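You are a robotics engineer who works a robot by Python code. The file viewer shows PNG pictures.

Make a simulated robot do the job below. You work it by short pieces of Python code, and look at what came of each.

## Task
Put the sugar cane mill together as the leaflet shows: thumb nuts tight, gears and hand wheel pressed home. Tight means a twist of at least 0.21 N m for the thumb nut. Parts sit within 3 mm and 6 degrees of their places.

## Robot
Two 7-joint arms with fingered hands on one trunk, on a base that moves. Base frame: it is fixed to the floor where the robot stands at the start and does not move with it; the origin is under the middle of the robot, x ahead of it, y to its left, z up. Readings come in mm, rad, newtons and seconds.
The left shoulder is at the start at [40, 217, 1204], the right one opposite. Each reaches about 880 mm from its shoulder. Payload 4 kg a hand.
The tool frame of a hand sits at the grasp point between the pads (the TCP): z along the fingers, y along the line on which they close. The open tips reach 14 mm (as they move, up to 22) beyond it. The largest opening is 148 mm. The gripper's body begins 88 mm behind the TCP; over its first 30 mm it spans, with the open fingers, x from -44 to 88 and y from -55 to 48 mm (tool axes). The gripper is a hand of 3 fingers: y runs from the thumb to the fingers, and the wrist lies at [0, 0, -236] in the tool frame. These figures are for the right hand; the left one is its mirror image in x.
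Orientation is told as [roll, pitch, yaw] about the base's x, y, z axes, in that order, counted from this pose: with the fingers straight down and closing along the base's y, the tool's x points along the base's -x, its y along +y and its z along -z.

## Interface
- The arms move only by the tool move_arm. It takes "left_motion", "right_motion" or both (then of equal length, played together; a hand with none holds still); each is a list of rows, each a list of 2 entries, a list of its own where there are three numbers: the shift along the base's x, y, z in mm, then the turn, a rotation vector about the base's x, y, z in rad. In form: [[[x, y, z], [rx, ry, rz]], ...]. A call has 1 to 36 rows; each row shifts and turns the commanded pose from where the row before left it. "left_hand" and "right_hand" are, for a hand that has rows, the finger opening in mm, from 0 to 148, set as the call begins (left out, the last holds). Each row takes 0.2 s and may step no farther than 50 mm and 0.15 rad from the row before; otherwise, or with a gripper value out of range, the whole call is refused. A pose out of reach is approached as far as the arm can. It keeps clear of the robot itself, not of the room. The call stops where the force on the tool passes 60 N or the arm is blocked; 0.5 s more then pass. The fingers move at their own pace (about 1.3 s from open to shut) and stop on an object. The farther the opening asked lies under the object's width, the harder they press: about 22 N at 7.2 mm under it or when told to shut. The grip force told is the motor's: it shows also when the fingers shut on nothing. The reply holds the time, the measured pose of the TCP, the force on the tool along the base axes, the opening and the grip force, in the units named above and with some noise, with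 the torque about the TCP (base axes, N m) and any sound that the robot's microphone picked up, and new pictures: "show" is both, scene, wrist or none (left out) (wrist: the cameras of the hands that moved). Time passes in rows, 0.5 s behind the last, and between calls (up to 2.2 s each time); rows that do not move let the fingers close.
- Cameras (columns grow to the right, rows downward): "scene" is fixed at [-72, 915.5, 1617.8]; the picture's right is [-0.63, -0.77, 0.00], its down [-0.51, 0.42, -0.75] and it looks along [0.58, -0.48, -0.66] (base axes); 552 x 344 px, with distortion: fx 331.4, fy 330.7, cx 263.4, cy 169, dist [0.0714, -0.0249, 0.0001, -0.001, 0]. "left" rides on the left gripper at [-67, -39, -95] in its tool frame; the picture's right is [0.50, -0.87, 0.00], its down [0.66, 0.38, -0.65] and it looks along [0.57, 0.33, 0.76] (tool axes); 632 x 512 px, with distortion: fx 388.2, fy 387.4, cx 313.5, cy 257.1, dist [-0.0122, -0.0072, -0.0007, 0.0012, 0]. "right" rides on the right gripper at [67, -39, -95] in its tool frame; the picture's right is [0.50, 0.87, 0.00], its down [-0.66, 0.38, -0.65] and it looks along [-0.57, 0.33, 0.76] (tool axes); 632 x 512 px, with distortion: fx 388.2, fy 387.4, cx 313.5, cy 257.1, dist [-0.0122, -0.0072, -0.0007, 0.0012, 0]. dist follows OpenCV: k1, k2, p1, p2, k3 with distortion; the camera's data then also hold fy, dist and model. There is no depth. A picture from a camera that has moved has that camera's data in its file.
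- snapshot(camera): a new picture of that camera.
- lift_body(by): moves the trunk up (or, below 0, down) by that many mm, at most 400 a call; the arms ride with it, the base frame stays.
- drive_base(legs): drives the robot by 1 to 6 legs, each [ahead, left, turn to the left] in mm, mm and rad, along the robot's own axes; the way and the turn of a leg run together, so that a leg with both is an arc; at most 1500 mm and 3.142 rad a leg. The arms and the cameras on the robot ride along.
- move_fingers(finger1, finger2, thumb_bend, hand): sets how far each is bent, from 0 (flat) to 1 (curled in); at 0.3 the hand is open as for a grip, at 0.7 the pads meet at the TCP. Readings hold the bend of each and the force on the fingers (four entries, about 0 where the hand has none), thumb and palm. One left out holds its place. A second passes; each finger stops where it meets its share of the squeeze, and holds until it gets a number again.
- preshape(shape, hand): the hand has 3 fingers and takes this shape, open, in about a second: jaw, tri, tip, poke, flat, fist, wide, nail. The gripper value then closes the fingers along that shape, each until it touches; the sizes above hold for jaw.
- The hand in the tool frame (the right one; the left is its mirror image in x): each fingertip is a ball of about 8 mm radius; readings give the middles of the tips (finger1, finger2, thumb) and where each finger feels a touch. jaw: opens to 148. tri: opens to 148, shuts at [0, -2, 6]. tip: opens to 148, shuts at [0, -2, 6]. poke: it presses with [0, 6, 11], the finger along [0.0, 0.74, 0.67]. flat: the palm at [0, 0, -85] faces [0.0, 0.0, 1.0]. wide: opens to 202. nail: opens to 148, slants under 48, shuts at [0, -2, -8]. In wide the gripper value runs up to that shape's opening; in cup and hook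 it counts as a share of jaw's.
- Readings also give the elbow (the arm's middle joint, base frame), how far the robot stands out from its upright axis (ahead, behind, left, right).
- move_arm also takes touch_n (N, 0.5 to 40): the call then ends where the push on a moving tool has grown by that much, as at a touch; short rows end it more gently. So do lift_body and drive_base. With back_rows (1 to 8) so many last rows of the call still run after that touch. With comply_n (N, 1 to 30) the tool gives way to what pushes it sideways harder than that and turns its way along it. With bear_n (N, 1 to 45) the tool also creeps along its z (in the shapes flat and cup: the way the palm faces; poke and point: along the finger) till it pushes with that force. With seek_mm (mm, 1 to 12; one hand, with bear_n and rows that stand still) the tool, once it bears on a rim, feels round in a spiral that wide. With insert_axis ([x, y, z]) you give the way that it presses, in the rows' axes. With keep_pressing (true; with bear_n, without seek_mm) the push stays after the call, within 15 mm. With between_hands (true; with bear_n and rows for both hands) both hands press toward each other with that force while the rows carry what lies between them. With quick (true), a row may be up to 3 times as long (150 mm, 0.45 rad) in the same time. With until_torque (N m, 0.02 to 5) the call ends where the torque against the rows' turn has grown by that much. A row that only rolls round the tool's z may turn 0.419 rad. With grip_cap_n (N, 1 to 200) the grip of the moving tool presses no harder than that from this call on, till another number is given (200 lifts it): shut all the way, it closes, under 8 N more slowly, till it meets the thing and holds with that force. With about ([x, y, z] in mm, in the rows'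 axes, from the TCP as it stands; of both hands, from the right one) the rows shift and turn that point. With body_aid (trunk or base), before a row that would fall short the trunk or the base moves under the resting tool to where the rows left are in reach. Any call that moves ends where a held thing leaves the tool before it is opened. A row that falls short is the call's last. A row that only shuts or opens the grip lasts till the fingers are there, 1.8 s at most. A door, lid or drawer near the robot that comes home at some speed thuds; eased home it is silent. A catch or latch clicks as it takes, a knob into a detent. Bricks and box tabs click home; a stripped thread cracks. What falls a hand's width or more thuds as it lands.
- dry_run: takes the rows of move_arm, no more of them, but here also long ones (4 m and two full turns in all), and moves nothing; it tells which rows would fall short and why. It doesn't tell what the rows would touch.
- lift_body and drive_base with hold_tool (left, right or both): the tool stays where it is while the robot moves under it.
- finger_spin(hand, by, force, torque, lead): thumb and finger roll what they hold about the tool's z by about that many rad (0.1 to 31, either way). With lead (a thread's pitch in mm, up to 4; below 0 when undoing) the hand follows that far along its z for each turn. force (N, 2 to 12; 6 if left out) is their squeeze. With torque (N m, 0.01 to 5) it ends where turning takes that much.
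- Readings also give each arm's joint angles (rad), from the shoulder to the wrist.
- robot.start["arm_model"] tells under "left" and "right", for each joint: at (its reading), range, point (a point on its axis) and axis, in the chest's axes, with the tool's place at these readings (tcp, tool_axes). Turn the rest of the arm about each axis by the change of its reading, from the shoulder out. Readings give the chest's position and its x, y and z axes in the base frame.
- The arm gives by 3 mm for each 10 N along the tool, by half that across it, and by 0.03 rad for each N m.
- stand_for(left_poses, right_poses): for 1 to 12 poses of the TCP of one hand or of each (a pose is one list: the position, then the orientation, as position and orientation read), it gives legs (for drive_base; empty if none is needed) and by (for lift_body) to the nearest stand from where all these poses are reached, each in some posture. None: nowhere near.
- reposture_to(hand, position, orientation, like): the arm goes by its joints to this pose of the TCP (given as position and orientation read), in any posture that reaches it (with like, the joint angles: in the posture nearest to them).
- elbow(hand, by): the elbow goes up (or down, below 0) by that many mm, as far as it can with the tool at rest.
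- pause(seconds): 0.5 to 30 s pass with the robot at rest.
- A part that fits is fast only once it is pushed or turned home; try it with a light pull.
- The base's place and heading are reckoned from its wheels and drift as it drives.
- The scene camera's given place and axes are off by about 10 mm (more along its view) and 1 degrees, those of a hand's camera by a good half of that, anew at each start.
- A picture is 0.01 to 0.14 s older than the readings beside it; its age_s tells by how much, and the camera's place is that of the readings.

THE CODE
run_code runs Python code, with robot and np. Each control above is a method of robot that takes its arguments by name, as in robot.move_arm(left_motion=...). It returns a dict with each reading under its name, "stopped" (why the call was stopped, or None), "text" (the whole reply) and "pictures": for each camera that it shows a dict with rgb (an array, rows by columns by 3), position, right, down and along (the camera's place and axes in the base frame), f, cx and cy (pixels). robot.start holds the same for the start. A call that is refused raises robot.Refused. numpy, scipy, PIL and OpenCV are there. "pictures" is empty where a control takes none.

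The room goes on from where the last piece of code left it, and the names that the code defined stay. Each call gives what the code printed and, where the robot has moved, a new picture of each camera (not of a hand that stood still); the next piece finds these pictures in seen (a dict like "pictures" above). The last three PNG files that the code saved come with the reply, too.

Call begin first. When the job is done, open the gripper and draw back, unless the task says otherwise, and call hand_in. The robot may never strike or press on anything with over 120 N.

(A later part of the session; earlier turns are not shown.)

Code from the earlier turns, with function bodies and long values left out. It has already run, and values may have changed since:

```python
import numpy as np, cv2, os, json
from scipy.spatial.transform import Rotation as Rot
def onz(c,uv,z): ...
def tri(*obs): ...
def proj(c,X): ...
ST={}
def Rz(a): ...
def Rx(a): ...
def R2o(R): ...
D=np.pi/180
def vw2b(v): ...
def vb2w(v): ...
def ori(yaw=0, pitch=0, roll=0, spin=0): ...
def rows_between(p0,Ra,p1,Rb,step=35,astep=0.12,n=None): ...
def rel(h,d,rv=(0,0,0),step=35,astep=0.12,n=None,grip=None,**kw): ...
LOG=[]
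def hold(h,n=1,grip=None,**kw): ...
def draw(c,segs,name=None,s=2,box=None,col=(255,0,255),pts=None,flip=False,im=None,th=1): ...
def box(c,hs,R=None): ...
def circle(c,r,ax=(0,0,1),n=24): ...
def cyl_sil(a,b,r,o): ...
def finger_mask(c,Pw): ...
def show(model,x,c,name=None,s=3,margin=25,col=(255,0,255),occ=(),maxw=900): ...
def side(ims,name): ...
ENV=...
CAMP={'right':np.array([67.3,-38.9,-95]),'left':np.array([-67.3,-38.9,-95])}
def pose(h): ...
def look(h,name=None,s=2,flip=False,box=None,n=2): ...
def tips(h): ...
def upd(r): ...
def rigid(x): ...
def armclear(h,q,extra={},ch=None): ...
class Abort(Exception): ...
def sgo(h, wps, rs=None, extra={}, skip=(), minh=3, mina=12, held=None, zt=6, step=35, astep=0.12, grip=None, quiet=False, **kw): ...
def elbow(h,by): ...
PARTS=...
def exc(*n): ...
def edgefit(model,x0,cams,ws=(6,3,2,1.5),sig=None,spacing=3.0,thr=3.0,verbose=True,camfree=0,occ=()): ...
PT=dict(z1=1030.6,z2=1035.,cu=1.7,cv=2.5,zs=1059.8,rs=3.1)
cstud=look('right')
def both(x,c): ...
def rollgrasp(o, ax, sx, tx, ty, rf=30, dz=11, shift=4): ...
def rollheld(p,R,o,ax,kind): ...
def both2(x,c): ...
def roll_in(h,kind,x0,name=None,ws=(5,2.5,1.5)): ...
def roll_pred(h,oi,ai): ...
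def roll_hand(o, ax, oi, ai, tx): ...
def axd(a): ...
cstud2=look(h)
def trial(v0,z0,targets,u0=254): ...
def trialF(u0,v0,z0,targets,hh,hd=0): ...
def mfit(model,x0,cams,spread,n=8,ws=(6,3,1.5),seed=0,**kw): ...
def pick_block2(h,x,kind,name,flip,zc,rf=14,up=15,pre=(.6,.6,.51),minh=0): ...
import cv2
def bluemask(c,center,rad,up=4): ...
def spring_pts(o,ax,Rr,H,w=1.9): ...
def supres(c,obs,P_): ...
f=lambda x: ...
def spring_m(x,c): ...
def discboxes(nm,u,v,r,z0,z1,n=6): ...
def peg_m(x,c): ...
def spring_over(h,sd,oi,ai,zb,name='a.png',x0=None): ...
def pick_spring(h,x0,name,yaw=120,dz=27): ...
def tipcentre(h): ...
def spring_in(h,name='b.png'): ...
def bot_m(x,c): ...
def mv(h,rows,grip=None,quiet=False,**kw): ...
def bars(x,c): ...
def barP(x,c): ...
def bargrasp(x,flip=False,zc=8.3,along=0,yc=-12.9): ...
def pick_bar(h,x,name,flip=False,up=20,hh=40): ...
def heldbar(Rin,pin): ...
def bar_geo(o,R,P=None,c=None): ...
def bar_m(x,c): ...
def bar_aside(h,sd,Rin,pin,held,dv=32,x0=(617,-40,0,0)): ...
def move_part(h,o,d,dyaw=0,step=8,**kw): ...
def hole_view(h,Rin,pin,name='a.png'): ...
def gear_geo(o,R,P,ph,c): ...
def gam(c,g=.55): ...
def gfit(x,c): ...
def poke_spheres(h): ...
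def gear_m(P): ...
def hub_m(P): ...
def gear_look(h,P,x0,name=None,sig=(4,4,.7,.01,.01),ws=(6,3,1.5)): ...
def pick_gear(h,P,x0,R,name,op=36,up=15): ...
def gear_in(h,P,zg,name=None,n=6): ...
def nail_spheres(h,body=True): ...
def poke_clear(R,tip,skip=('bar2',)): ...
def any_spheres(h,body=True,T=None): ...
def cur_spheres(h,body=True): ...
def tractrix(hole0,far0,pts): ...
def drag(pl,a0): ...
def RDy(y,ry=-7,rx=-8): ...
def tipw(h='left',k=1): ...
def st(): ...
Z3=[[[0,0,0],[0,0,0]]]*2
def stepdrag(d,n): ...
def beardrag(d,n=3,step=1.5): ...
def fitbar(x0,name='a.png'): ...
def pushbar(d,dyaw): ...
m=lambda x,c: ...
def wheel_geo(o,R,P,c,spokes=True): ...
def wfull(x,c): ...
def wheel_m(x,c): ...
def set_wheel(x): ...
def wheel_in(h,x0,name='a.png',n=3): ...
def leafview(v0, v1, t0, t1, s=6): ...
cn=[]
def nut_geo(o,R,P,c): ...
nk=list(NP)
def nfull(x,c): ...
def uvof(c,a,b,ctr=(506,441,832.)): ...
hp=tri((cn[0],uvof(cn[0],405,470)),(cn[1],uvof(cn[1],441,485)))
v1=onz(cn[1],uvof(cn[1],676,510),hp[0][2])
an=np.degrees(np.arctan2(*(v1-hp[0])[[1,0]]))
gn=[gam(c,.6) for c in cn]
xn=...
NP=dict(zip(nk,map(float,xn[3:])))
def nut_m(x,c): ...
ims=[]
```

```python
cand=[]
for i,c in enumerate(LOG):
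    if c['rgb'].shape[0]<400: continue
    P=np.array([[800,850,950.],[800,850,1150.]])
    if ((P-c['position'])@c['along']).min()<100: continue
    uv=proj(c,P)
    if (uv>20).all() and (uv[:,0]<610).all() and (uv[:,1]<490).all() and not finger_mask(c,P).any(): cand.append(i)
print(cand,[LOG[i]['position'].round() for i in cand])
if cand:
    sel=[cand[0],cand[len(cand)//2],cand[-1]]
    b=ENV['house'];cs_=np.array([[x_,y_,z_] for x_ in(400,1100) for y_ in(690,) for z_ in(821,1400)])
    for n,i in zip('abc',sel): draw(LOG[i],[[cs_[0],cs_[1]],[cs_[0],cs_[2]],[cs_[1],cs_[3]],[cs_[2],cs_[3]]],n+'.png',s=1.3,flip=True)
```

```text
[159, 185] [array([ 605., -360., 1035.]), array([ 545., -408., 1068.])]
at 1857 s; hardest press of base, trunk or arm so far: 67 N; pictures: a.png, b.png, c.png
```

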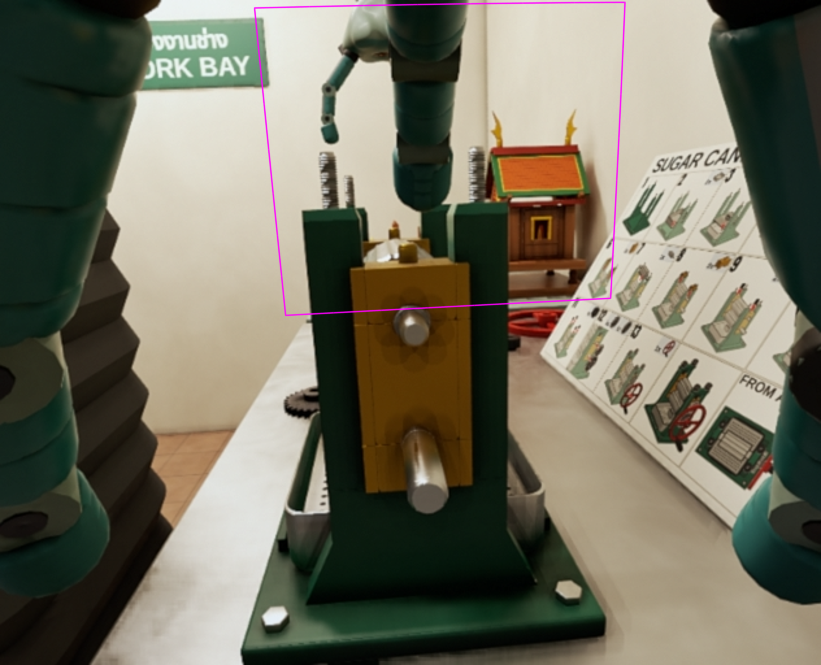

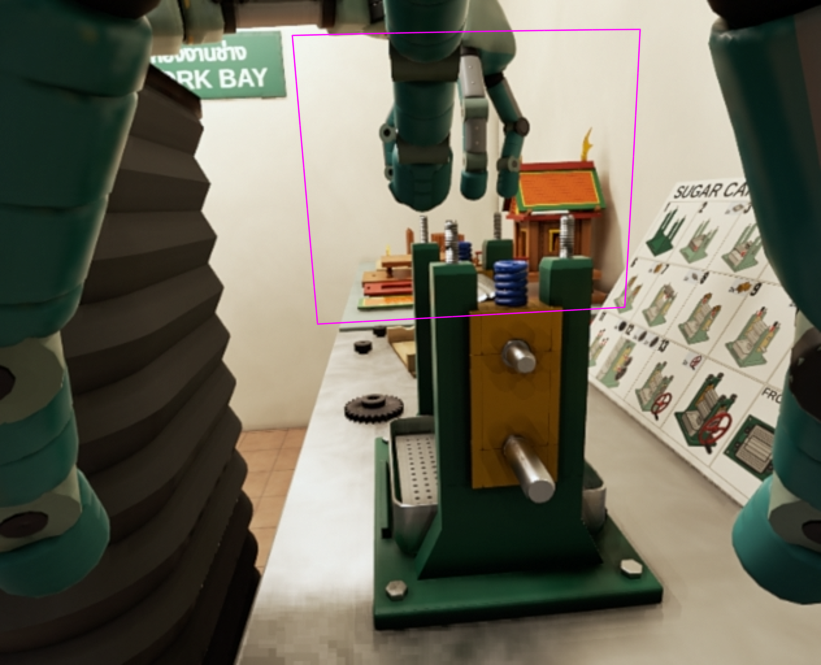

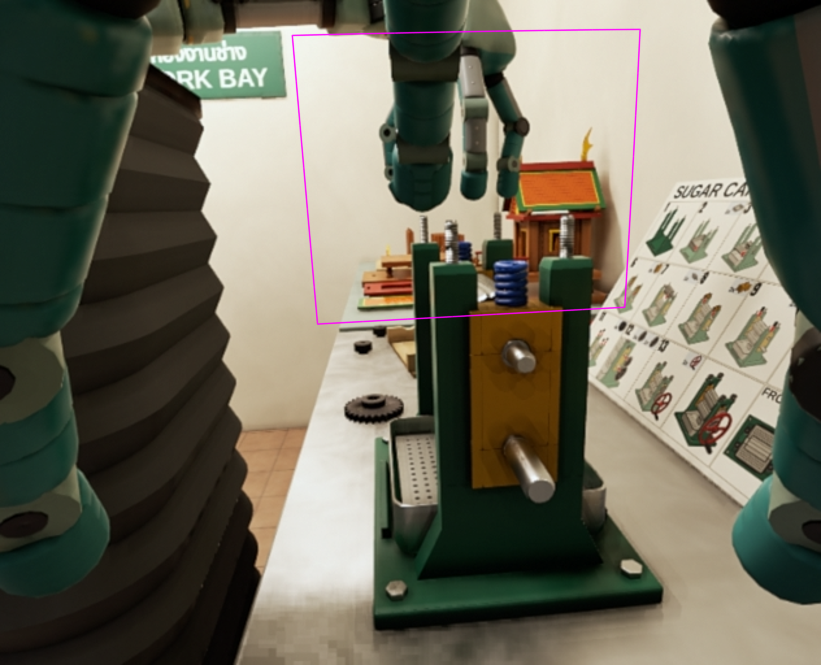

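```python
ENV['house']=box([940,1040,1040],[180,300,250]);ENV['sidetable']=box([770,1000,810],[350,320,210])
def nut_in(h,x0=None,name='a.png',n=4,spin=False):
    c=gam(look(h),.6);p,R=c['tcp']
    def m(x,c): return nut_geo(p+R@x[:3],R@Rx(np.pi)@Rot.from_euler('xy',x[3:5]*D).as_matrix()@Rz(x[5]*D),NP,c)
    x=mfit(m,x0,[c],[.5,.5,.5,.5,.5,12 if spin else 2],n=n,ws=(5,3,1.5),sig=[2,2,2,3,3,20 if spin else 6],spacing=1,thr=2)
    im=show(m,x,c,name,s=5,margin=30,maxw=600);return x,c,im
def nut_find(h,x0,n=10,sp=1.5):
    c=gam(look(h),.6);x=mfit(nut_m,x0,[c],[sp,sp,0,0,0,14],n=n,ws=(7,4,2,1.5),sig=[4,4,.7,.01,.01,25],spacing=1,thr=2);return x,show(nut_m,x,c,None,s=5,margin=30,maxw=600)
def pick_nut(h,x,name,yaw0):
    # thumb on a flat
    th=yaw0-90;k=np.round((th-(x[5]+22.5))/45);yaw=x[5]+22.5+45*k+90;Rg=ori(yaw)
    hold(h,1,44,quiet=True,grip_cap_n=200)
    sgo(h,[([x[0],x[1],876],Rg)],extra=PARTS,step=12,quiet=True);hold(h,2,quiet=True)
    x,im=nut_find(h,x,n=4,sp=.7);tc=tipcentre(h);pg=np.r_[x[:2],x[2]+20.5]-Rg@[tc[0],tc[1],0]
    r=sgo(h,[(pg+[0,0,16],Rg),(pg,Rg)],extra=exc(name),step=3,minh=1,touch_n=4,quiet=True)
    if r['stopped']: raise Abort('touched')
    hold(h,1,0,quiet=True);hold(h,4,quiet=True);rel(h,[0,0,25],step=4,quiet=True);hold(h,2);tips(h)
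    p,R=pose(h);a=Rot.from_matrix((R@Rx(np.pi)).T@rigid(x)[1]).as_euler('xyz')/D;tc=tipcentre(h)
    ni,c,im2=nut_in(h,np.r_[tc,20.5,0,0,a[2]]);side([im,im2],'a.png');PARTS.pop(name,None);return ni
ni=pick_nut('left',np.r_[xn[:2],821,0,0,xn[2]],'nut2',140)
```

```text
430 [505.31 441.35 820.91   0.     0.    93.52] [(228, 0.28)]
  395 [505.26 441.34 820.95   0.     0.    95.55] [(229, 0.33)]
  395 [505.26 441.34 820.95   0.     0.    95.56] [(229, 0.33)]
l t=1867 p=[505.4 441.8 866.7] o=[ -0.1   0.  161.8] F=[ 0.6  0.4 -0.3] T=[ 0.    0.01 -0.01] gap=28.6 gf=22.0 ff=[17.7 18.8 22.   0. ] q=[ 1.46  1.3  -2.18  2.14 -2.37  1.17  1.92]
  tips r [20.3 19.8 19.8] z [4.8 4.7 5.6] bend [0.64, 0.65, 0.62] {'left_touch': [[-14.0, 6.3, 5.3], [13.1, 5.8, 4.8], [-0.8, -15.3, 5.2]]}
  281 [ -1.29  -0.4   20.82  -1.11   0.34 112.24] [(132, 0.22)]
  276 [ -1.26  -0.42  20.82  -1.     0.24 112.33] [(135, 0.24)]
  266 [ -1.29  -0.45  20.79  -0.81   0.22 114.52] [(141, 0.28)]
at 1867 s; hardest press of base, trunk or arm so far: 67 N; pictures: scene, left, a.png
```

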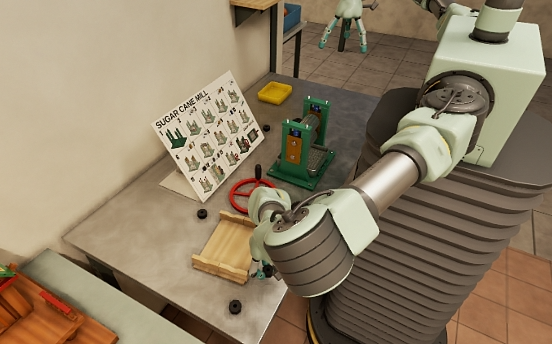

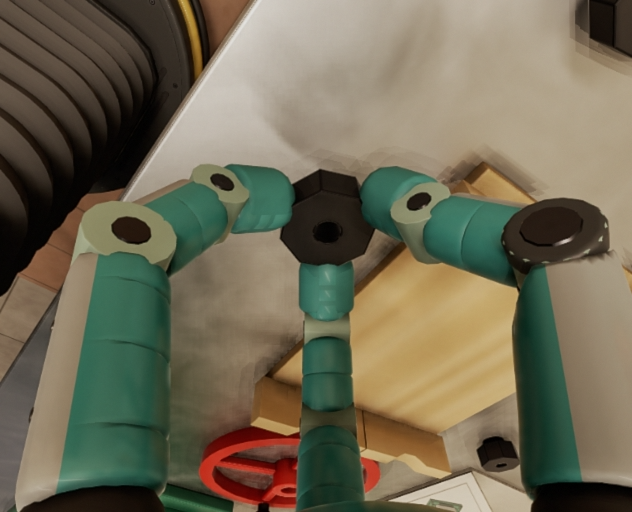

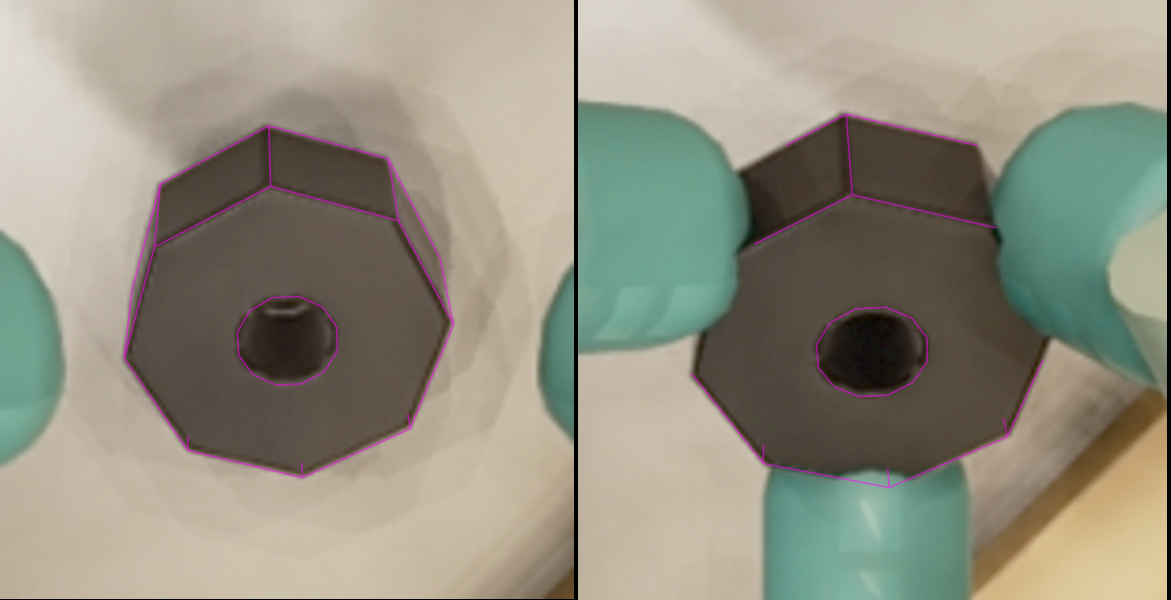

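```python
STUD={'LF':(584.4,45),'LR':(650.4,45),'RF':(584.4,-125),'RR':(650.4,-125)}
heldN=np.array([[0,0,10,16]])
def aside_pose(h,s,yaw,dz=12,off=17):
    R=ori(yaw);cd=R@CAMP[h];cd[2]=0;cd/=np.linalg.norm(cd)
    return np.array([*STUD[s],1060+20.8+dz])-cd*off,R
pa,Ra=aside_pose('left','LF',150)
wps=[([520,420,960],ori(160)),([560,300,1120],ori(155)),(pa+[0,0,30],Ra),(pa,Ra)]
sgo('left',wps,extra=PARTS,held=heldN,step=20);hold('left',3,quiet=True);c=look('left','a.png',s=1.6)
```

```text
l t=1875 p=[ 593.4   30.1 1093. ] o=[  0.1   0.1 150. ] F=[-0.3  0.7  0.7] T=[0.01 0.01 0.01] gap=28.6 gf=22.2 ff=[17.3 18.1 24.   0.1] q=[ 1.78  0.19 -1.71  1.92 -1.92  1.68  2.24]
at 1876 s; hardest press of base, trunk or arm so far: 67 N; pictures: scene, left, a.png
```

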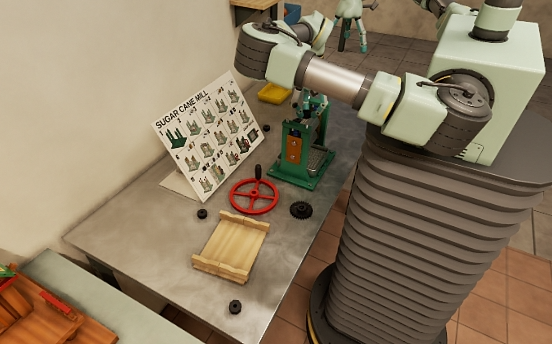

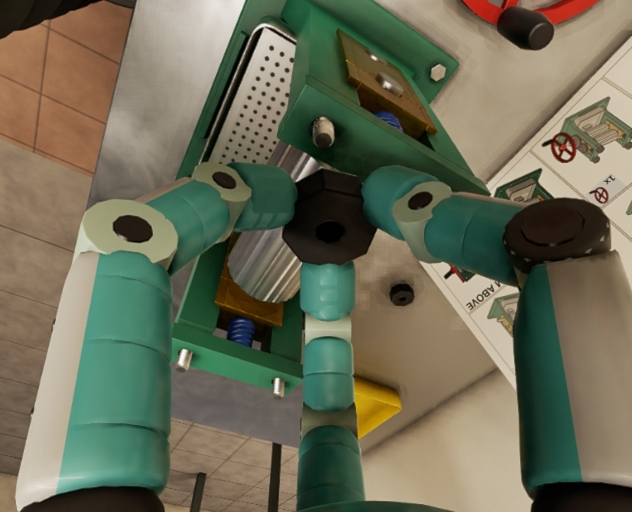

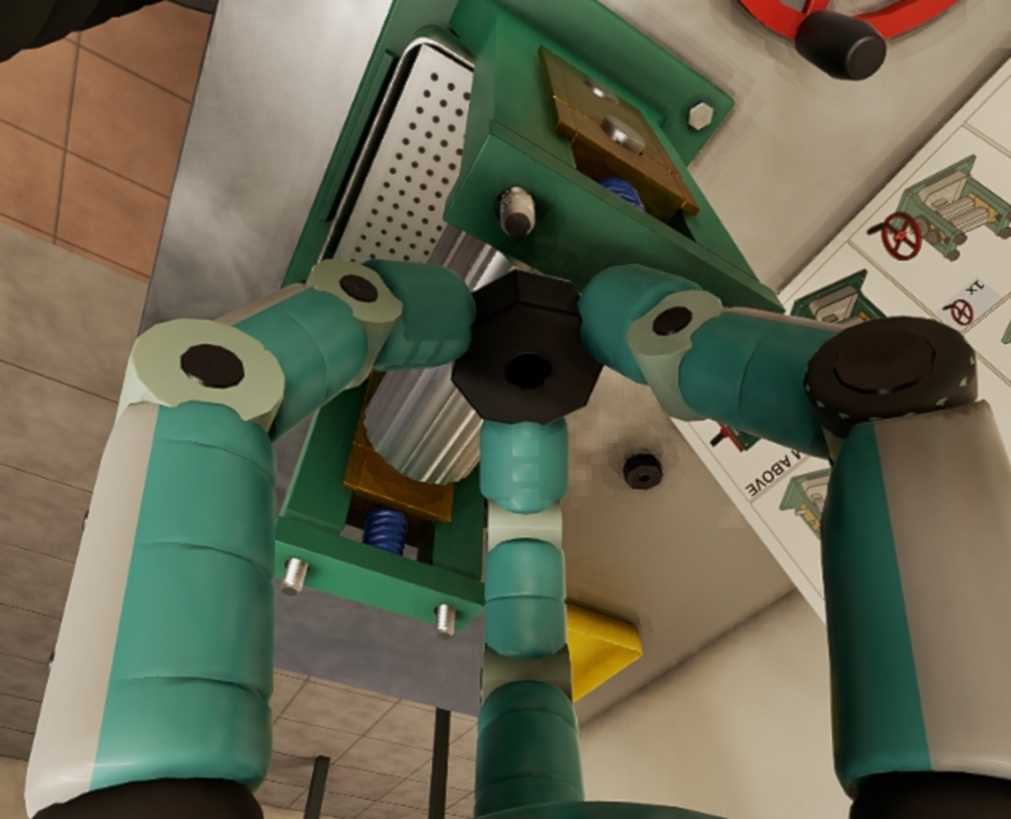

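```python
print(PT);DONE=set()
def top_m(x,c):
    o=np.array(x[:3],float);R=Rz(x[3]*D);sg=[];oc=[]
    for j,b in enumerate((1,-1)):
        s,k=bar_geo(o+R@[x[4+2*j],b*85+x[5+2*j],1035],R);sg+=s[:12];oc+=k
        for a in(-1,1):
            ps=o+R@[a*33,b*85,0];nm=('L' if b>0 else 'R')+('F' if a<0 else 'R')
            if nm in DONE: oc.append(box(ps+[0,0,1057],[14,14,11]));continue
            sg+=3*(cyl_sil(ps+[0,0,1047.5],ps+[0,0,1056.5],3.85,c['position'])+circle(ps+[0,0,PT['zs']],PT['rs'],n=12));oc.append(box(ps+[0,0,1052],[2.6,2.6,6]))
    return sg,oc
def stud_off(h,s,ni,x0=(617,-40,0,0,0,0,0,0)):
    ni,c,im=nut_in(h,ni,None,n=3);p,R=c['tcp'];Rn=R@Rx(np.pi)@Rot.from_euler('xy',ni[3:5]*D).as_matrix();on=p+R@ni[:3]
    xt=mfit(top_m,x0,[c],[1.2,1.2,0,0,0,0,0,0],n=5,ws=(6,3,1.5),sig=[3,3,1.5,.7,.5,.5,.5,.5],spacing=1.2,thr=2,occ=nut_geo(on,Rn@Rz(ni[5]*D),NP,c)[1])
    ps=np.array(xt[:3])+Rz(xt[3]*D)@[STUD[s][0]-617.4,STUD[s][1]+40,1060]
    P_=proj(c,ps[None])[0].astype(int);im2=draw(c,top_m(xt,c)[0],None,s=5,box=(P_[0]-60,P_[1]-60,P_[0]+60,P_[1]+60))
    side([im,im2],'a.png');print('stud',ps.round(2),'nut',on.round(2),'tilt',(Rn[:2,2]/D).round(1));return ni,ps,xt
ni,ps,xt=stud_off('left','LF',ni)
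```

```text
{'z1': 1030.6, 'z2': 1035.0, 'cu': 1.7, 'cv': 2.5, 'zs': 1059.8, 'rs': 3.1}
  307 [ -1.26  -0.82  20.83  -1.68   0.87 112.06] [(135, 0.19)]
  300 [ -1.22  -0.79  20.87  -1.72   0.79 112.03] [(135, 0.2)]
  296 [ -1.23  -0.81  20.87  -1.65   0.81 112.03] [(133, 0.2)]
  553 [617.36 -40.4    0.1    0.2    0.28  -0.75  -0.15  -0.57] [(332, 0.35)]
  552 [617.36 -40.4    0.09   0.2    0.3   -0.75  -0.15  -0.58] [(337, 0.36)]
  552 [617.34 -40.45   0.02   0.22   0.34  -0.75  -0.15  -0.62] [(331, 0.35)]
stud [ 584.06   44.49 1060.1 ] nut [ 592.82   31.27 1072.09] tilt [1.5 1.2]
at 1876 s; hardest press of base, trunk or arm so far: 67 N; pictures: a.png
```

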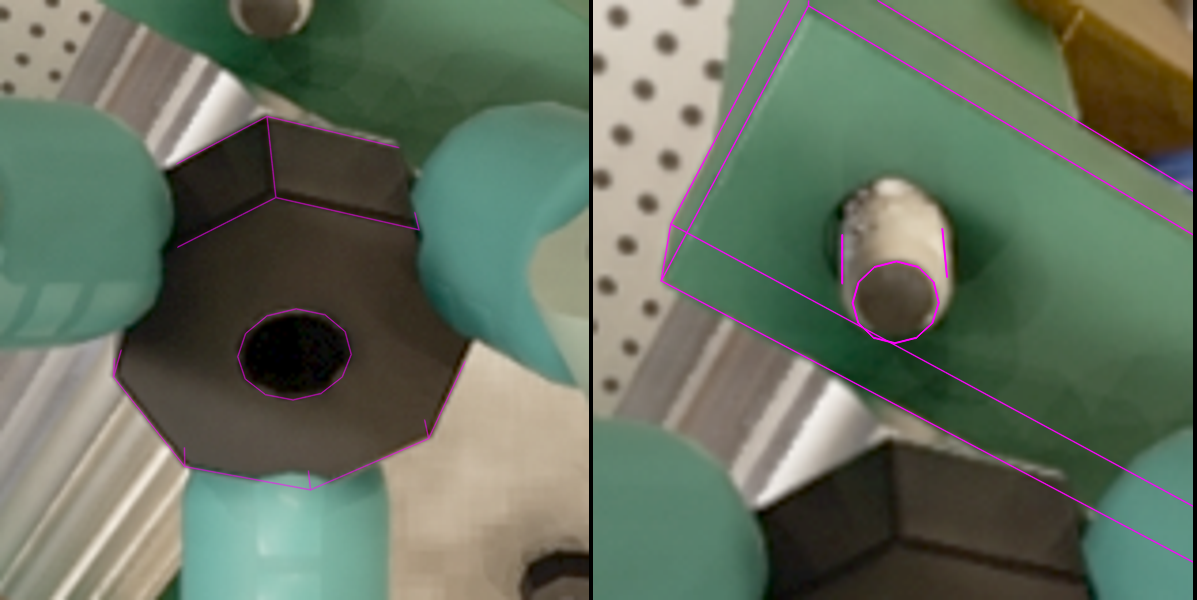

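```python
def nutw(h,ni):
    p,R=pose(h);return p+R@ni[:3]
d=ps-nutw('left',ni);rel('left',[d[0],d[1],0],step=4,quiet=True);rel('left',[0,0,-9],step=2,touch_n=4,quiet=True)
r=rel('left',[0,0,-14],step=.5,touch_n=3);hold('left',3);print(nutw('left',ni).round(2),ps.round(2))
ni2,c,im=nut_in('left',ni,'a.png',n=2)
```

```text
l t=1883 p=[ 584.8   43.8 1072.4] o=[  0.2   0.1 149.9] F=[-1.3 -2.6 -0.6] T=[-0.04 -0.01  0.02] gap=29.1 gf=21.7 ff=[16.9 18.5 24.1  0. ] q=[ 1.76  0.22 -1.75  1.99 -1.96  1.64  2.29]
  STOPPED: stopped in row 23 (left hand): the force on the tool changed by as much as was asked; the commanded pose now l
l t=1884 p=[ 584.8   43.8 1072.4] o=[  0.2   0.1 149.9] F=[-1.1 -2.8 -0.2] T=[-0.08  0.    0.  ] gap=29.0 gf=21.8 ff=[17.7 18.2 23.8  0. ] q=[ 1.76  0.22 -1.75  1.99 -1.96  1.64  2.29]
[ 584.16   45.02 1051.56] [ 584.06   44.49 1060.1 ]
  236 [ -2.14  -0.93  19.82  -0.45   0.91 112.84] [(139, 0.34)]
  234 [ -2.35  -0.76  19.8   -1.01   1.76 112.62] [(143, 0.36)]
at 1884 s; hardest press of base, trunk or arm so far: 67 N; pictures: scene, left, a.png
```

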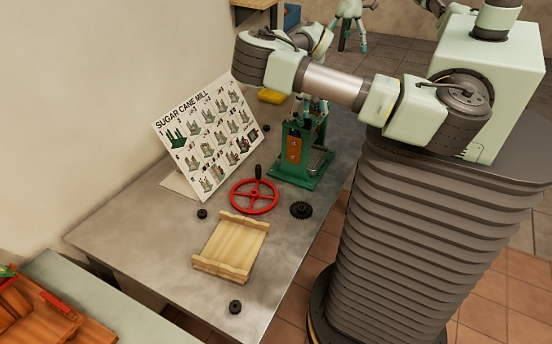

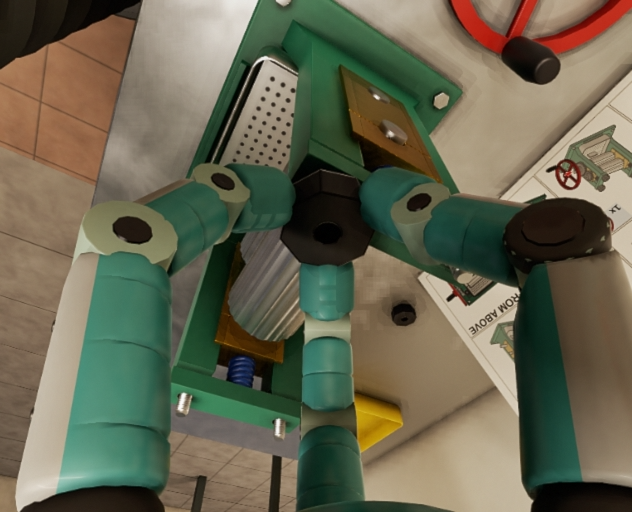

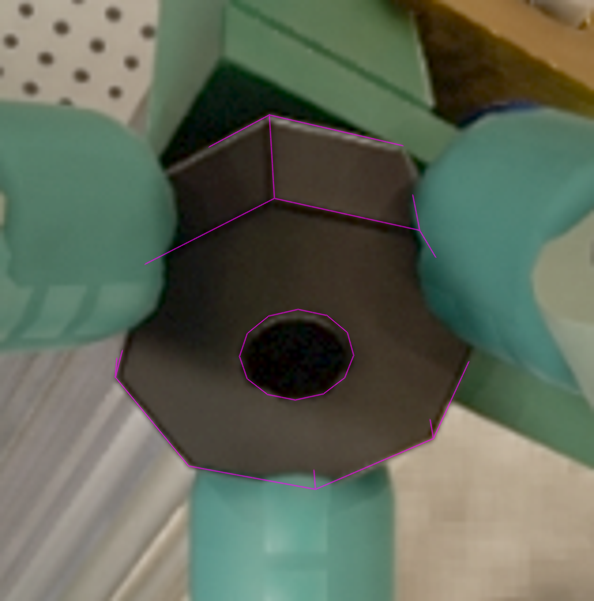

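```python
def Fw(h): return vb2w(ST[h+'_force'])
def Tw(h): return vb2w(ST[h+'_torque'])
rel('left',[-.25,-.55,0],n=1,quiet=True);hold('left',4)
for i in range(5):
    mv('left',rows_between(np.zeros(3),np.eye(3),[0,0,-.7],np.eye(3),n=1)+Z3*2,quiet=True);print(nutw('left',ni).round(2),Fw('left').round(1),Tw('left').round(2))
    if Fw('left')[2]>3.5: break
```

```text
l t=1885 p=[ 584.5   43.5 1072.3] o=[  0.1   0.2 149.9] F=[ 1.2 -1.5 -2.1] T=[-0.04 -0.02  0.  ] gap=29.0 gf=21.7 ff=[16.9 17.7 24.3  0.1] q=[ 1.76  0.22 -1.75  2.   -1.96  1.64  2.3 ]
[ 583.92   44.83 1050.74] [ 2.3 -0.5 -0.5] [-0.01 -0.04  0.02]
[ 583.91   44.83 1050.04] [1.2 0.5 2.2] [-0.01 -0.02  0.03]
[ 583.91   44.83 1049.34] [ 1.9 -0.1  3.7] [ 0.01 -0.03  0.03]
at 1889 s; hardest press of base, trunk or arm so far: 67 N; pictures: scene
```

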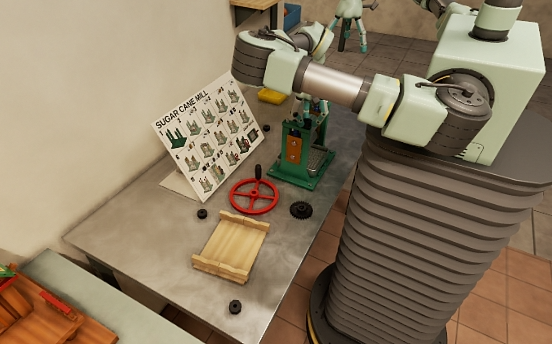

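```python
def turn(h,ang,off,pitch=1.25,astep=.2,dz=0,hold_n=3,pr=True,**kw):
    # ang>0: clockwise from above, about the vertical through the tool point off
    p,R=pose(h);o=p+R@np.r_[off[:2],10];n=int(np.ceil(abs(ang)/astep));rows=[];pp=p
    for k in range(1,n+1):
        a=-ang*k/n;pn=o+Rz(a)@(p-o)+[0,0,pitch*a/(2*np.pi)+dz*k/n]
        rows.append([list(map(float,vw2b(pn-pp))),[0,0,float(-ang/n)]]);pp=pn
    r=mv(h,rows,quiet=True,**kw)
    if hold_n: hold(h,hold_n,quiet=True)
    if pr: print('p',pose(h)[0].round(1),'yaw %.0f q7 %.2f'%(R2o(pose(h)[1])[2]/D,ST[h+'_joint angles'][6]),'F',Fw(h).round(1),'T',Tw(h).round(3),'gap %.1f'%ST[h+'_finger_gap'],[l for l in r['text'].split('\n') if any(k in l for k in('sound','heard','click','crack'))])
    return r
rel('left',[.2,0,.5],n=1,quiet=True)
for i in range(3):
    r=turn('left',np.pi/2,[-1.2,-.6],until_torque=.12)
    if r['stopped']: break
```

```text
p [ 582.8   44.  1071. ] yaw 60 q7 0.78 F [-0.1  1.2  0.7] T [ 0.017 -0.062  0.   ] gap 28.9 []
p [ 583.4   45.9 1071.1] yaw -30 q7 -0.78 F [2.1 2.3 0.6] T [-0.007 -0.041  0.01 ] gap 28.7 []
p [ 585.3   45.5 1071. ] yaw -120 q7 -2.34 F [ 2.3 -0.4  0.5] T [-0.042 -0.047  0.06 ] gap 29.1 []
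at 1898 s; hardest press of base, trunk or arm so far: 67 N; pictures: scene, left
```

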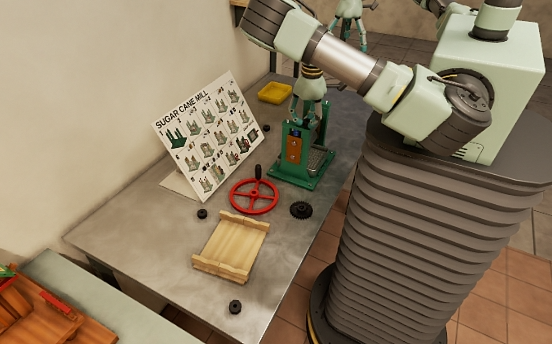

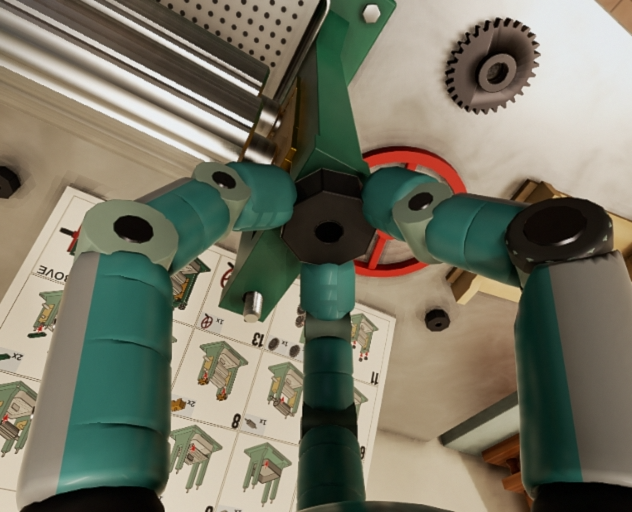

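```python
def meanFT(h,s=1.5):
    upd(robot.pause(seconds=s));return Fw(h),Tw(h)
print(meanFT('left'));rel('left',[0,0,1.2],n=2,quiet=True);print(meanFT('left'));rel('left',[0,0,-1.2],n=2,quiet=True);print(meanFT('left'))
print(robot.pause(seconds=.5)['text'])
```

```text
(array([ 1.942, -0.296,  1.3  ]), array([-0.021, -0.024,  0.06 ]))
(array([ 2.019, -0.875, -1.6  ]), array([-0.037,  0.016,  0.03 ]))
(array([ 4.123, -0.042, -1.1  ]), array([-0.018,  0.008,  0.01 ]))
t: 1904.2
left_position: [519.5, 266.5, 1071.7]
left_orientation: [0.0, 0.004, -1.686]
left_force: [2.9, 2.0, -0.9]
left_mean force: [2.98, 1.92, -0.21]
left_torque: [-0.01, 0.01, -0.04]
left_finger_gap: 29.0
left_grip_force: 21.5
left_shape: tip
left_bend: [0.64, 0.65, 0.62]
left_finger forces: [16.3, 19.0, 0.1, 0.0, 23.0, 0.1]
left_fingertips: [[-17.6, 10.5, 5.1], [17.3, 8.9, 4.7], [0.0, -20.1, 5.2]]
left_touch: [[-14.5, 5.8, 5.3], [12.6, 4.8, 4.5], [0.0, -16.1, 5.5]]
left_joint angles: [1.974, 0.154, -2.004, 1.991, -1.691, 1.29, -2.335]
left_elbow: [412.7, 495.6, 1428.4]
right_position: [695.0, -66.4, 1178.7]
right_orientation: [0.005, 0.004, 0.603]
right_force: [-0.3, 0.3, -0.7]
right_mean force: [-0.45, -0.35, 0.36]
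right_torque: [0.01, -0.07, 0.03]
right_finger_gap: 147.2
right_grip_force: 0.0
right_shape: jaw
right_bend: [0.3, 0.3, 0.3]
right_finger forces: [0.1, 0.0, 0.0, 0.1, 0.0, 0.0]
right_fingertips: [[71.7, 41.0, 6.4], [-71.1, 41.3, 5.7], [0.3, -80.9, 5.7]]
right_joint angles: [1.772, 1.196, -1.426, 1.934, -2.251, 2.347, 1.278]
right_elbow: [561.6, -302.1, 1336.7]
trunk travel left (down, up): [-469.0, 36.0]
robot x, y, heading: [158.6, 118.0, 0.413]
stands out: [488.0, 276.0, 315.0, 618.0]
chest position: [167.9, 118.2, 1299.3]
chest axes: [[0.916, 0.4012, -0.0049], [-0.4012, 0.916, 0.0017], [0.0051, 0.0004, 1.0]]
hardest press of base, trunk or arm so far: 67 N
stops so far: 1
at 1904 s; hardest press of base, trunk or arm so far: 67 N; pictures: scene
```

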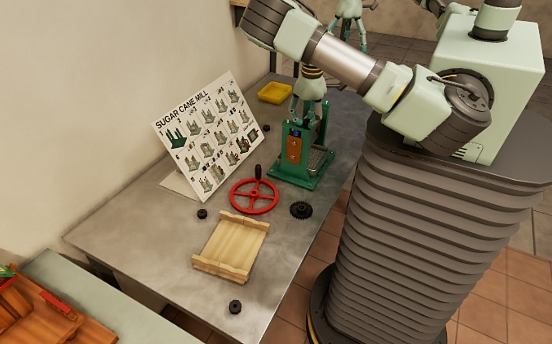

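```python
def meanFT(h,n=8):
    F=[];T=[]
    for i in range(n):
        upd(robot.pause(seconds=.5));F.append(vb2w(ST[h+'_mean force']));T.append(Tw(h))
    return np.mean(F,0).round(1),np.mean(T,0).round(3)
def regrip(h,back,off):
    hold(h,1,40,quiet=True);hold(h,1,quiet=True);turn(h,-back,off,pitch=0,astep=.4,hold_n=1,pr=False);hold(h,1,0,quiet=True);hold(h,3,quiet=True)
OFF=[-1.2,-.6]
rel('left',[.3,.1,0],n=1,quiet=True)
for k in range(2):
    regrip('left',1.5*np.pi,OFF);print('regrip',Fw('left').round(1),ST['left_finger_gap'],ST['left_finger forces'])
    for i in range(3):
        r=turn('left',np.pi/2,OFF,until_torque=.12)
        if r['stopped']: break
    if r['stopped']: break
c=look('left','a.png',s=4,box=(230,130,430,330))
```

```text
regrip [ 1.5 -1.2 -1.6] 29.0 [16.6, 17.4, 0.0, 0.0, 18.8, 0.1]
p [ 582.8   44.5 1071.1] yaw 60 q7 0.78 F [ 0.4  1.2 -3.6] T [0.026 0.01  0.03 ] gap 28.9 []
p [ 583.4   46.3 1070.8] yaw -30 q7 -0.77 F [ 4.4  2.1 -1.9] T [0.   0.   0.05] gap 29.0 []
p [ 585.2   45.8 1070.4] yaw -120 q7 -2.33 F [ 2.7 -3.3 -3.4] T [-0.034 -0.029  0.04 ] gap 28.8 []
regrip [ 0.3  0.1 -0.3] 25.4 [13.7, 13.7, 0.1, 0.0, 15.5, 0.1]
p [ 583.    44.6 1069.9] yaw 60 q7 0.77 F [ 1.8  3.7 -0.3] T [ 0.017 -0.062  0.04 ] gap 25.5 []
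p [ 583.7   46.5 1069.9] yaw -30 q7 -0.78 F [4.1 0.9 0. ] T [-0.026 -0.01  -0.02 ] gap 25.5 []
p [ 585.6   45.9 1069.4] yaw -120 q7 -2.34 F [ 0.4 -3.7 -0.3] T [-0.013 -0.005  0.04 ] gap 25.5 []
at 1939 s; hardest press of base, trunk or arm so far: 67 N; pictures: scene, left, a.png
```

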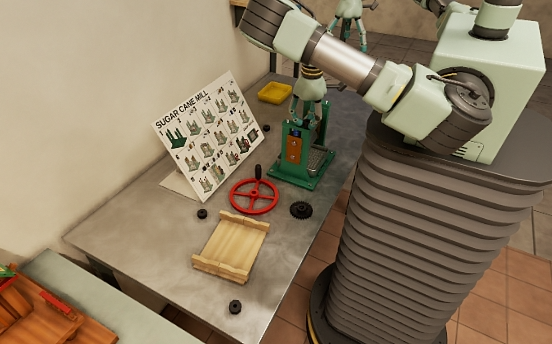

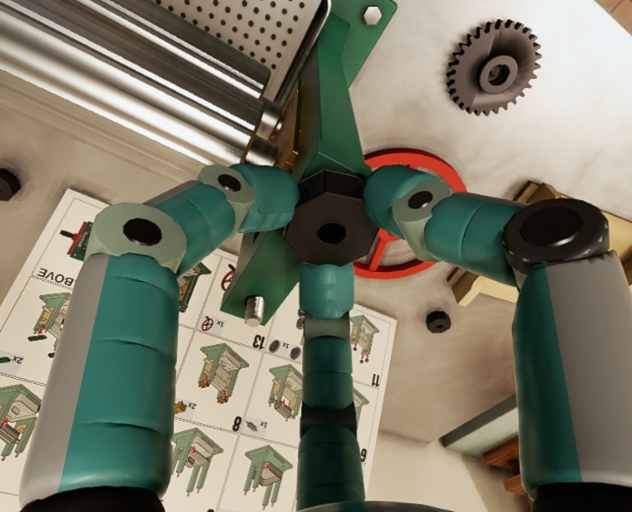

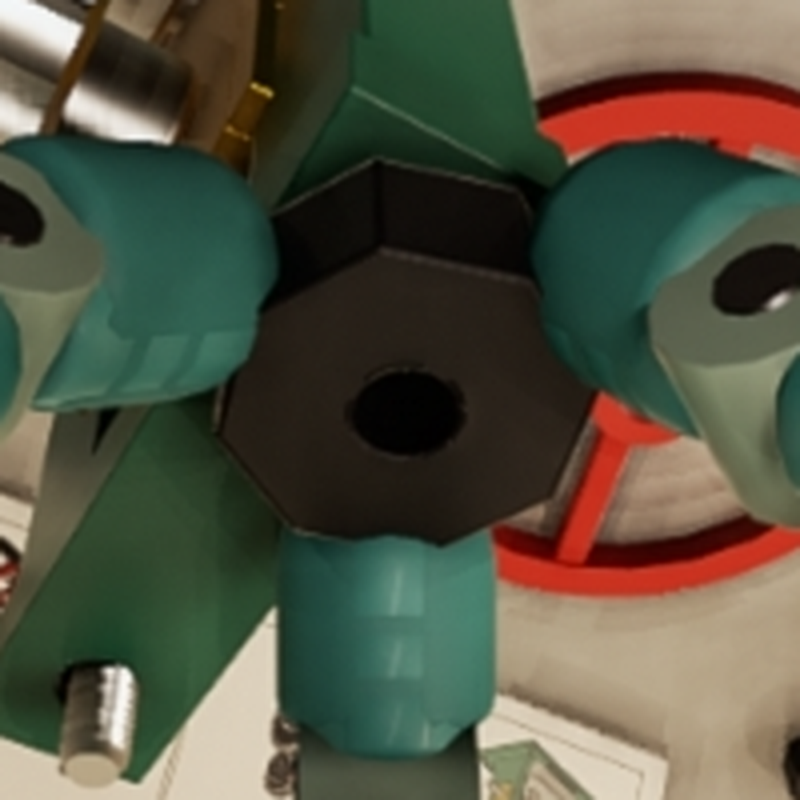

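```python
def run_down(h,OFF,nmax=3,first=True,g=.12):
    for k in range(nmax):
        if k or first: regrip(h,1.5*np.pi,OFF);print('regrip',Fw(h).round(1),ST[h+'_finger_gap'],ST[h+'_finger forces'])
        for i in range(3):
            r=turn(h,np.pi/2,OFF,until_torque=g,astep=.15)
            if r['stopped'] or Tw(h)[2]>g: return r
    return r
r=run_down('left',OFF,2);print(meanFT('left'))
c=look('left','a.png',s=4,box=(230,130,430,330))
```

```text
regrip [1.8 1.1 0.1] 25.8 [13.0, 13.7, 0.1, 0.0, 15.9, 0.1]
p [ 582.8   44.4 1070.4] yaw 60 q7 0.77 F [2.4 0.3 0.8] T [ 0.001 -0.022  0.   ] gap 26.3 []
p [ 583.3   46.3 1070.2] yaw -30 q7 -0.78 F [ 4.8  0.6 -0.3] T [-0.029 -0.042  0.05 ] gap 26.3 []
p [ 585.    45.9 1070. ] yaw -120 q7 -2.34 F [-0.1 -2.3  0.4] T [-0.049 -0.012  0.05 ] gap 26.4 []
regrip [ 0.4  0.5 -0.3] 26.6 [13.0, 13.3, 0.0, 0.0, 15.1, 0.1]
p [ 582.7   44.9 1070.3] yaw 60 q7 0.77 F [ 1.3  0.2 -0.5] T [-0.04  -0.092  0.04 ] gap 26.7 []
p [ 583.2   46.6 1070.3] yaw -30 q7 -0.76 F [ 5.5 -1.4 -0.4] T [-0.035 -0.006  0.03 ] gap 26.7 []
p [ 585.2   45.8 1070. ] yaw -120 q7 -2.33 F [ 0.2 -3.9  0.6] T [0.003 0.108 0.01 ] gap 26.7 []
(array([-0.2, -3.9,  0. ]), array([-0.009,  0.03 ,  0.042]))
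at 1978 s; hardest press of base, trunk or arm so far: 67 N; pictures: scene, a.png
```

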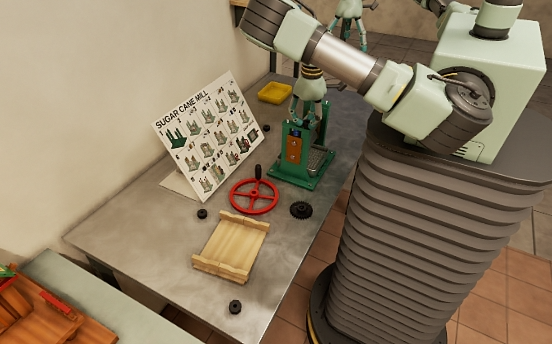

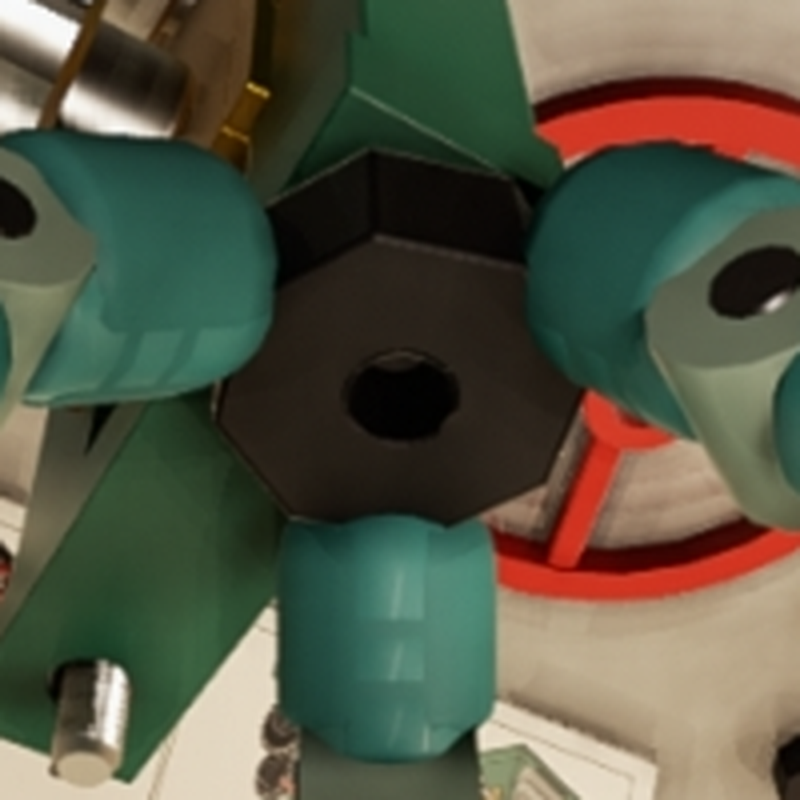

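```python
ni3,c,im=nut_in('left',np.r_[-1.2,-.6,23.5,0,0,112],None,n=5);print(nutw('left',ni3).round(2))
hold('left',1,40,quiet=True);hold('left',1,quiet=True);rel('left',[0,0,-3.5],n=2,quiet=True);hold('left',2)
c=gam(look('left'),.6);p,R=c['tcp'];xn_=mfit(nut_m,np.r_[584,44.5,1047,0,0,R2o(R)[2]/D+112-180],[c],[.5,.5,1,0,0,5],n=6,ws=(5,3,1.5),sig=[1,1,3,.01,.01,8],spacing=1,thr=2)
side([im,show(nut_m,xn_,c,None,s=5,maxw=600)],'a.png')
```

```text
268 [ -1.59  -2.14  21.69   1.17   0.32 115.1 ] [(134, 0.25)]
  234 [  0.05  -1.07  23.46  -0.3   -0.27 115.3 ] [(131, 0.31)]
  232 [  0.05  -1.01  23.47  -0.47  -0.22 115.26] [(130, 0.31)]
[ 582.65   45.23 1048.45]
l t=1981 p=[ 585.3   45.9 1066.8] o=[  -0.2    0.2 -119.7] F=[1.1 0.7 0.1] T=[ 0.02 -0.04  0.02] gap=40.0 gf=0.1 ff=[0.1 0.  0.  0. ] q=[ 1.96  0.15 -2.01  1.99 -1.7   1.28 -2.33]
  441 [ 583.73   44.35 1047.4     0.      0.   -186.99] [(225, 0.26)]
  335 [ 584.6    45.04 1046.36    0.      0.   -186.72] [(228, 0.43)]
  334 [ 584.38   44.83 1046.69    0.      0.   -186.88] [(227, 0.43)]
at 1981 s; hardest press of base, trunk or arm so far: 67 N; pictures: scene, left, a.png
```

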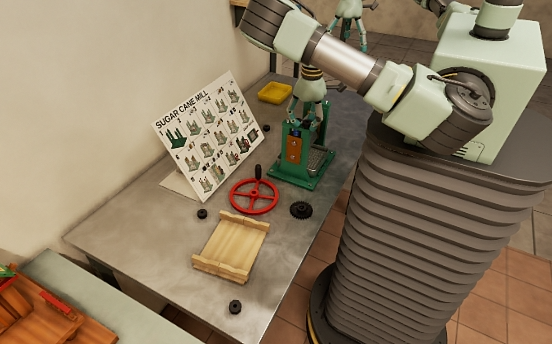

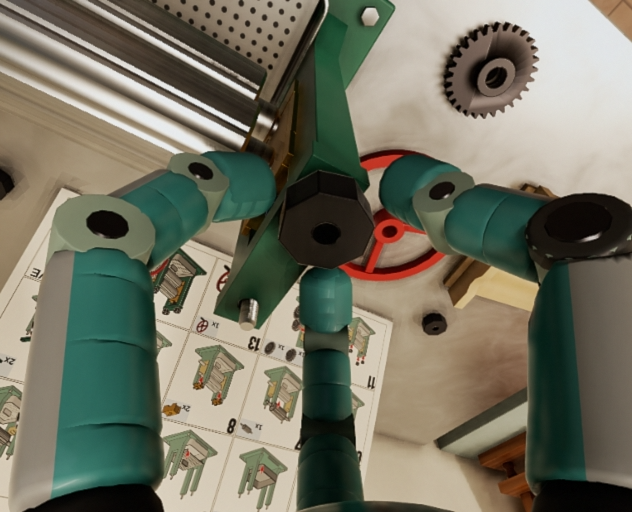

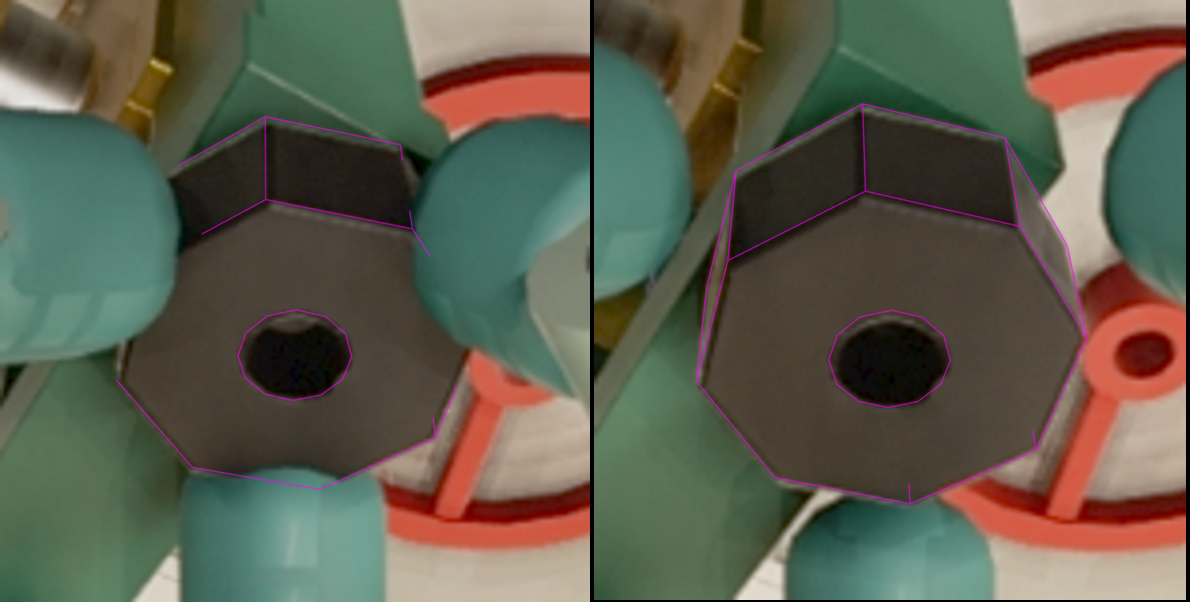

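```python
r=run_down('left',OFF,2);print(meanFT('left'));tips('left');print(ST['left_fingertips'])
c=look('left','a.png',s=4,box=(230,130,430,330))
```

```text
regrip [-0.2  0.7  0.1] 26.5 [18.9, 17.9, 0.0, 0.0, 21.8, 0.1]
p [ 582.9   44.7 1066.4] yaw 60 q7 0.78 F [0.5 2.9 0.3] T [-0.005 -0.063  0.1  ] gap 26.6 []
l t=1992 p=[ 583.4   46.5 1066.1] o=[-0.2  0.1  3.7] F=[2.6 0.1 0.2] T=[-0.07 -0.02  0.11] gap=26.9 gf=22.2 ff=[19.6 17.6 24.5  0. ] q=[ 1.88  0.19 -1.92  2.   -1.8   1.4  -0.18]
  STOPPED: stopped in row 8 (left hand): the torque grew by the amount asked; the commanded pose is now the measured one
p [ 583.4   46.5 1066.1] yaw 4 q7 -0.17 F [0.7 0.7 0. ] T [-0.083  0.036  0.08 ] gap 26.6 []
(array([ 1.1,  0.3, -0. ]), array([-0.067,  0.01 ,  0.074]))
  tips r [19.3 19.5 21.3] z [5.9 5.  6.4] bend [0.64, 0.64, 0.63] {'left_touch': [[-13.6, 6.0, 4.7], [13.2, 6.7, 4.6], [0.6, -16.5, 5.3]]}
[[-17.0, 9.1, 5.9], [17.3, 8.9, 5.0], [-0.7, -21.3, 6.4]]
at 1997 s; hardest press of base, trunk or arm so far: 67 N; pictures: scene, left, a.png
```

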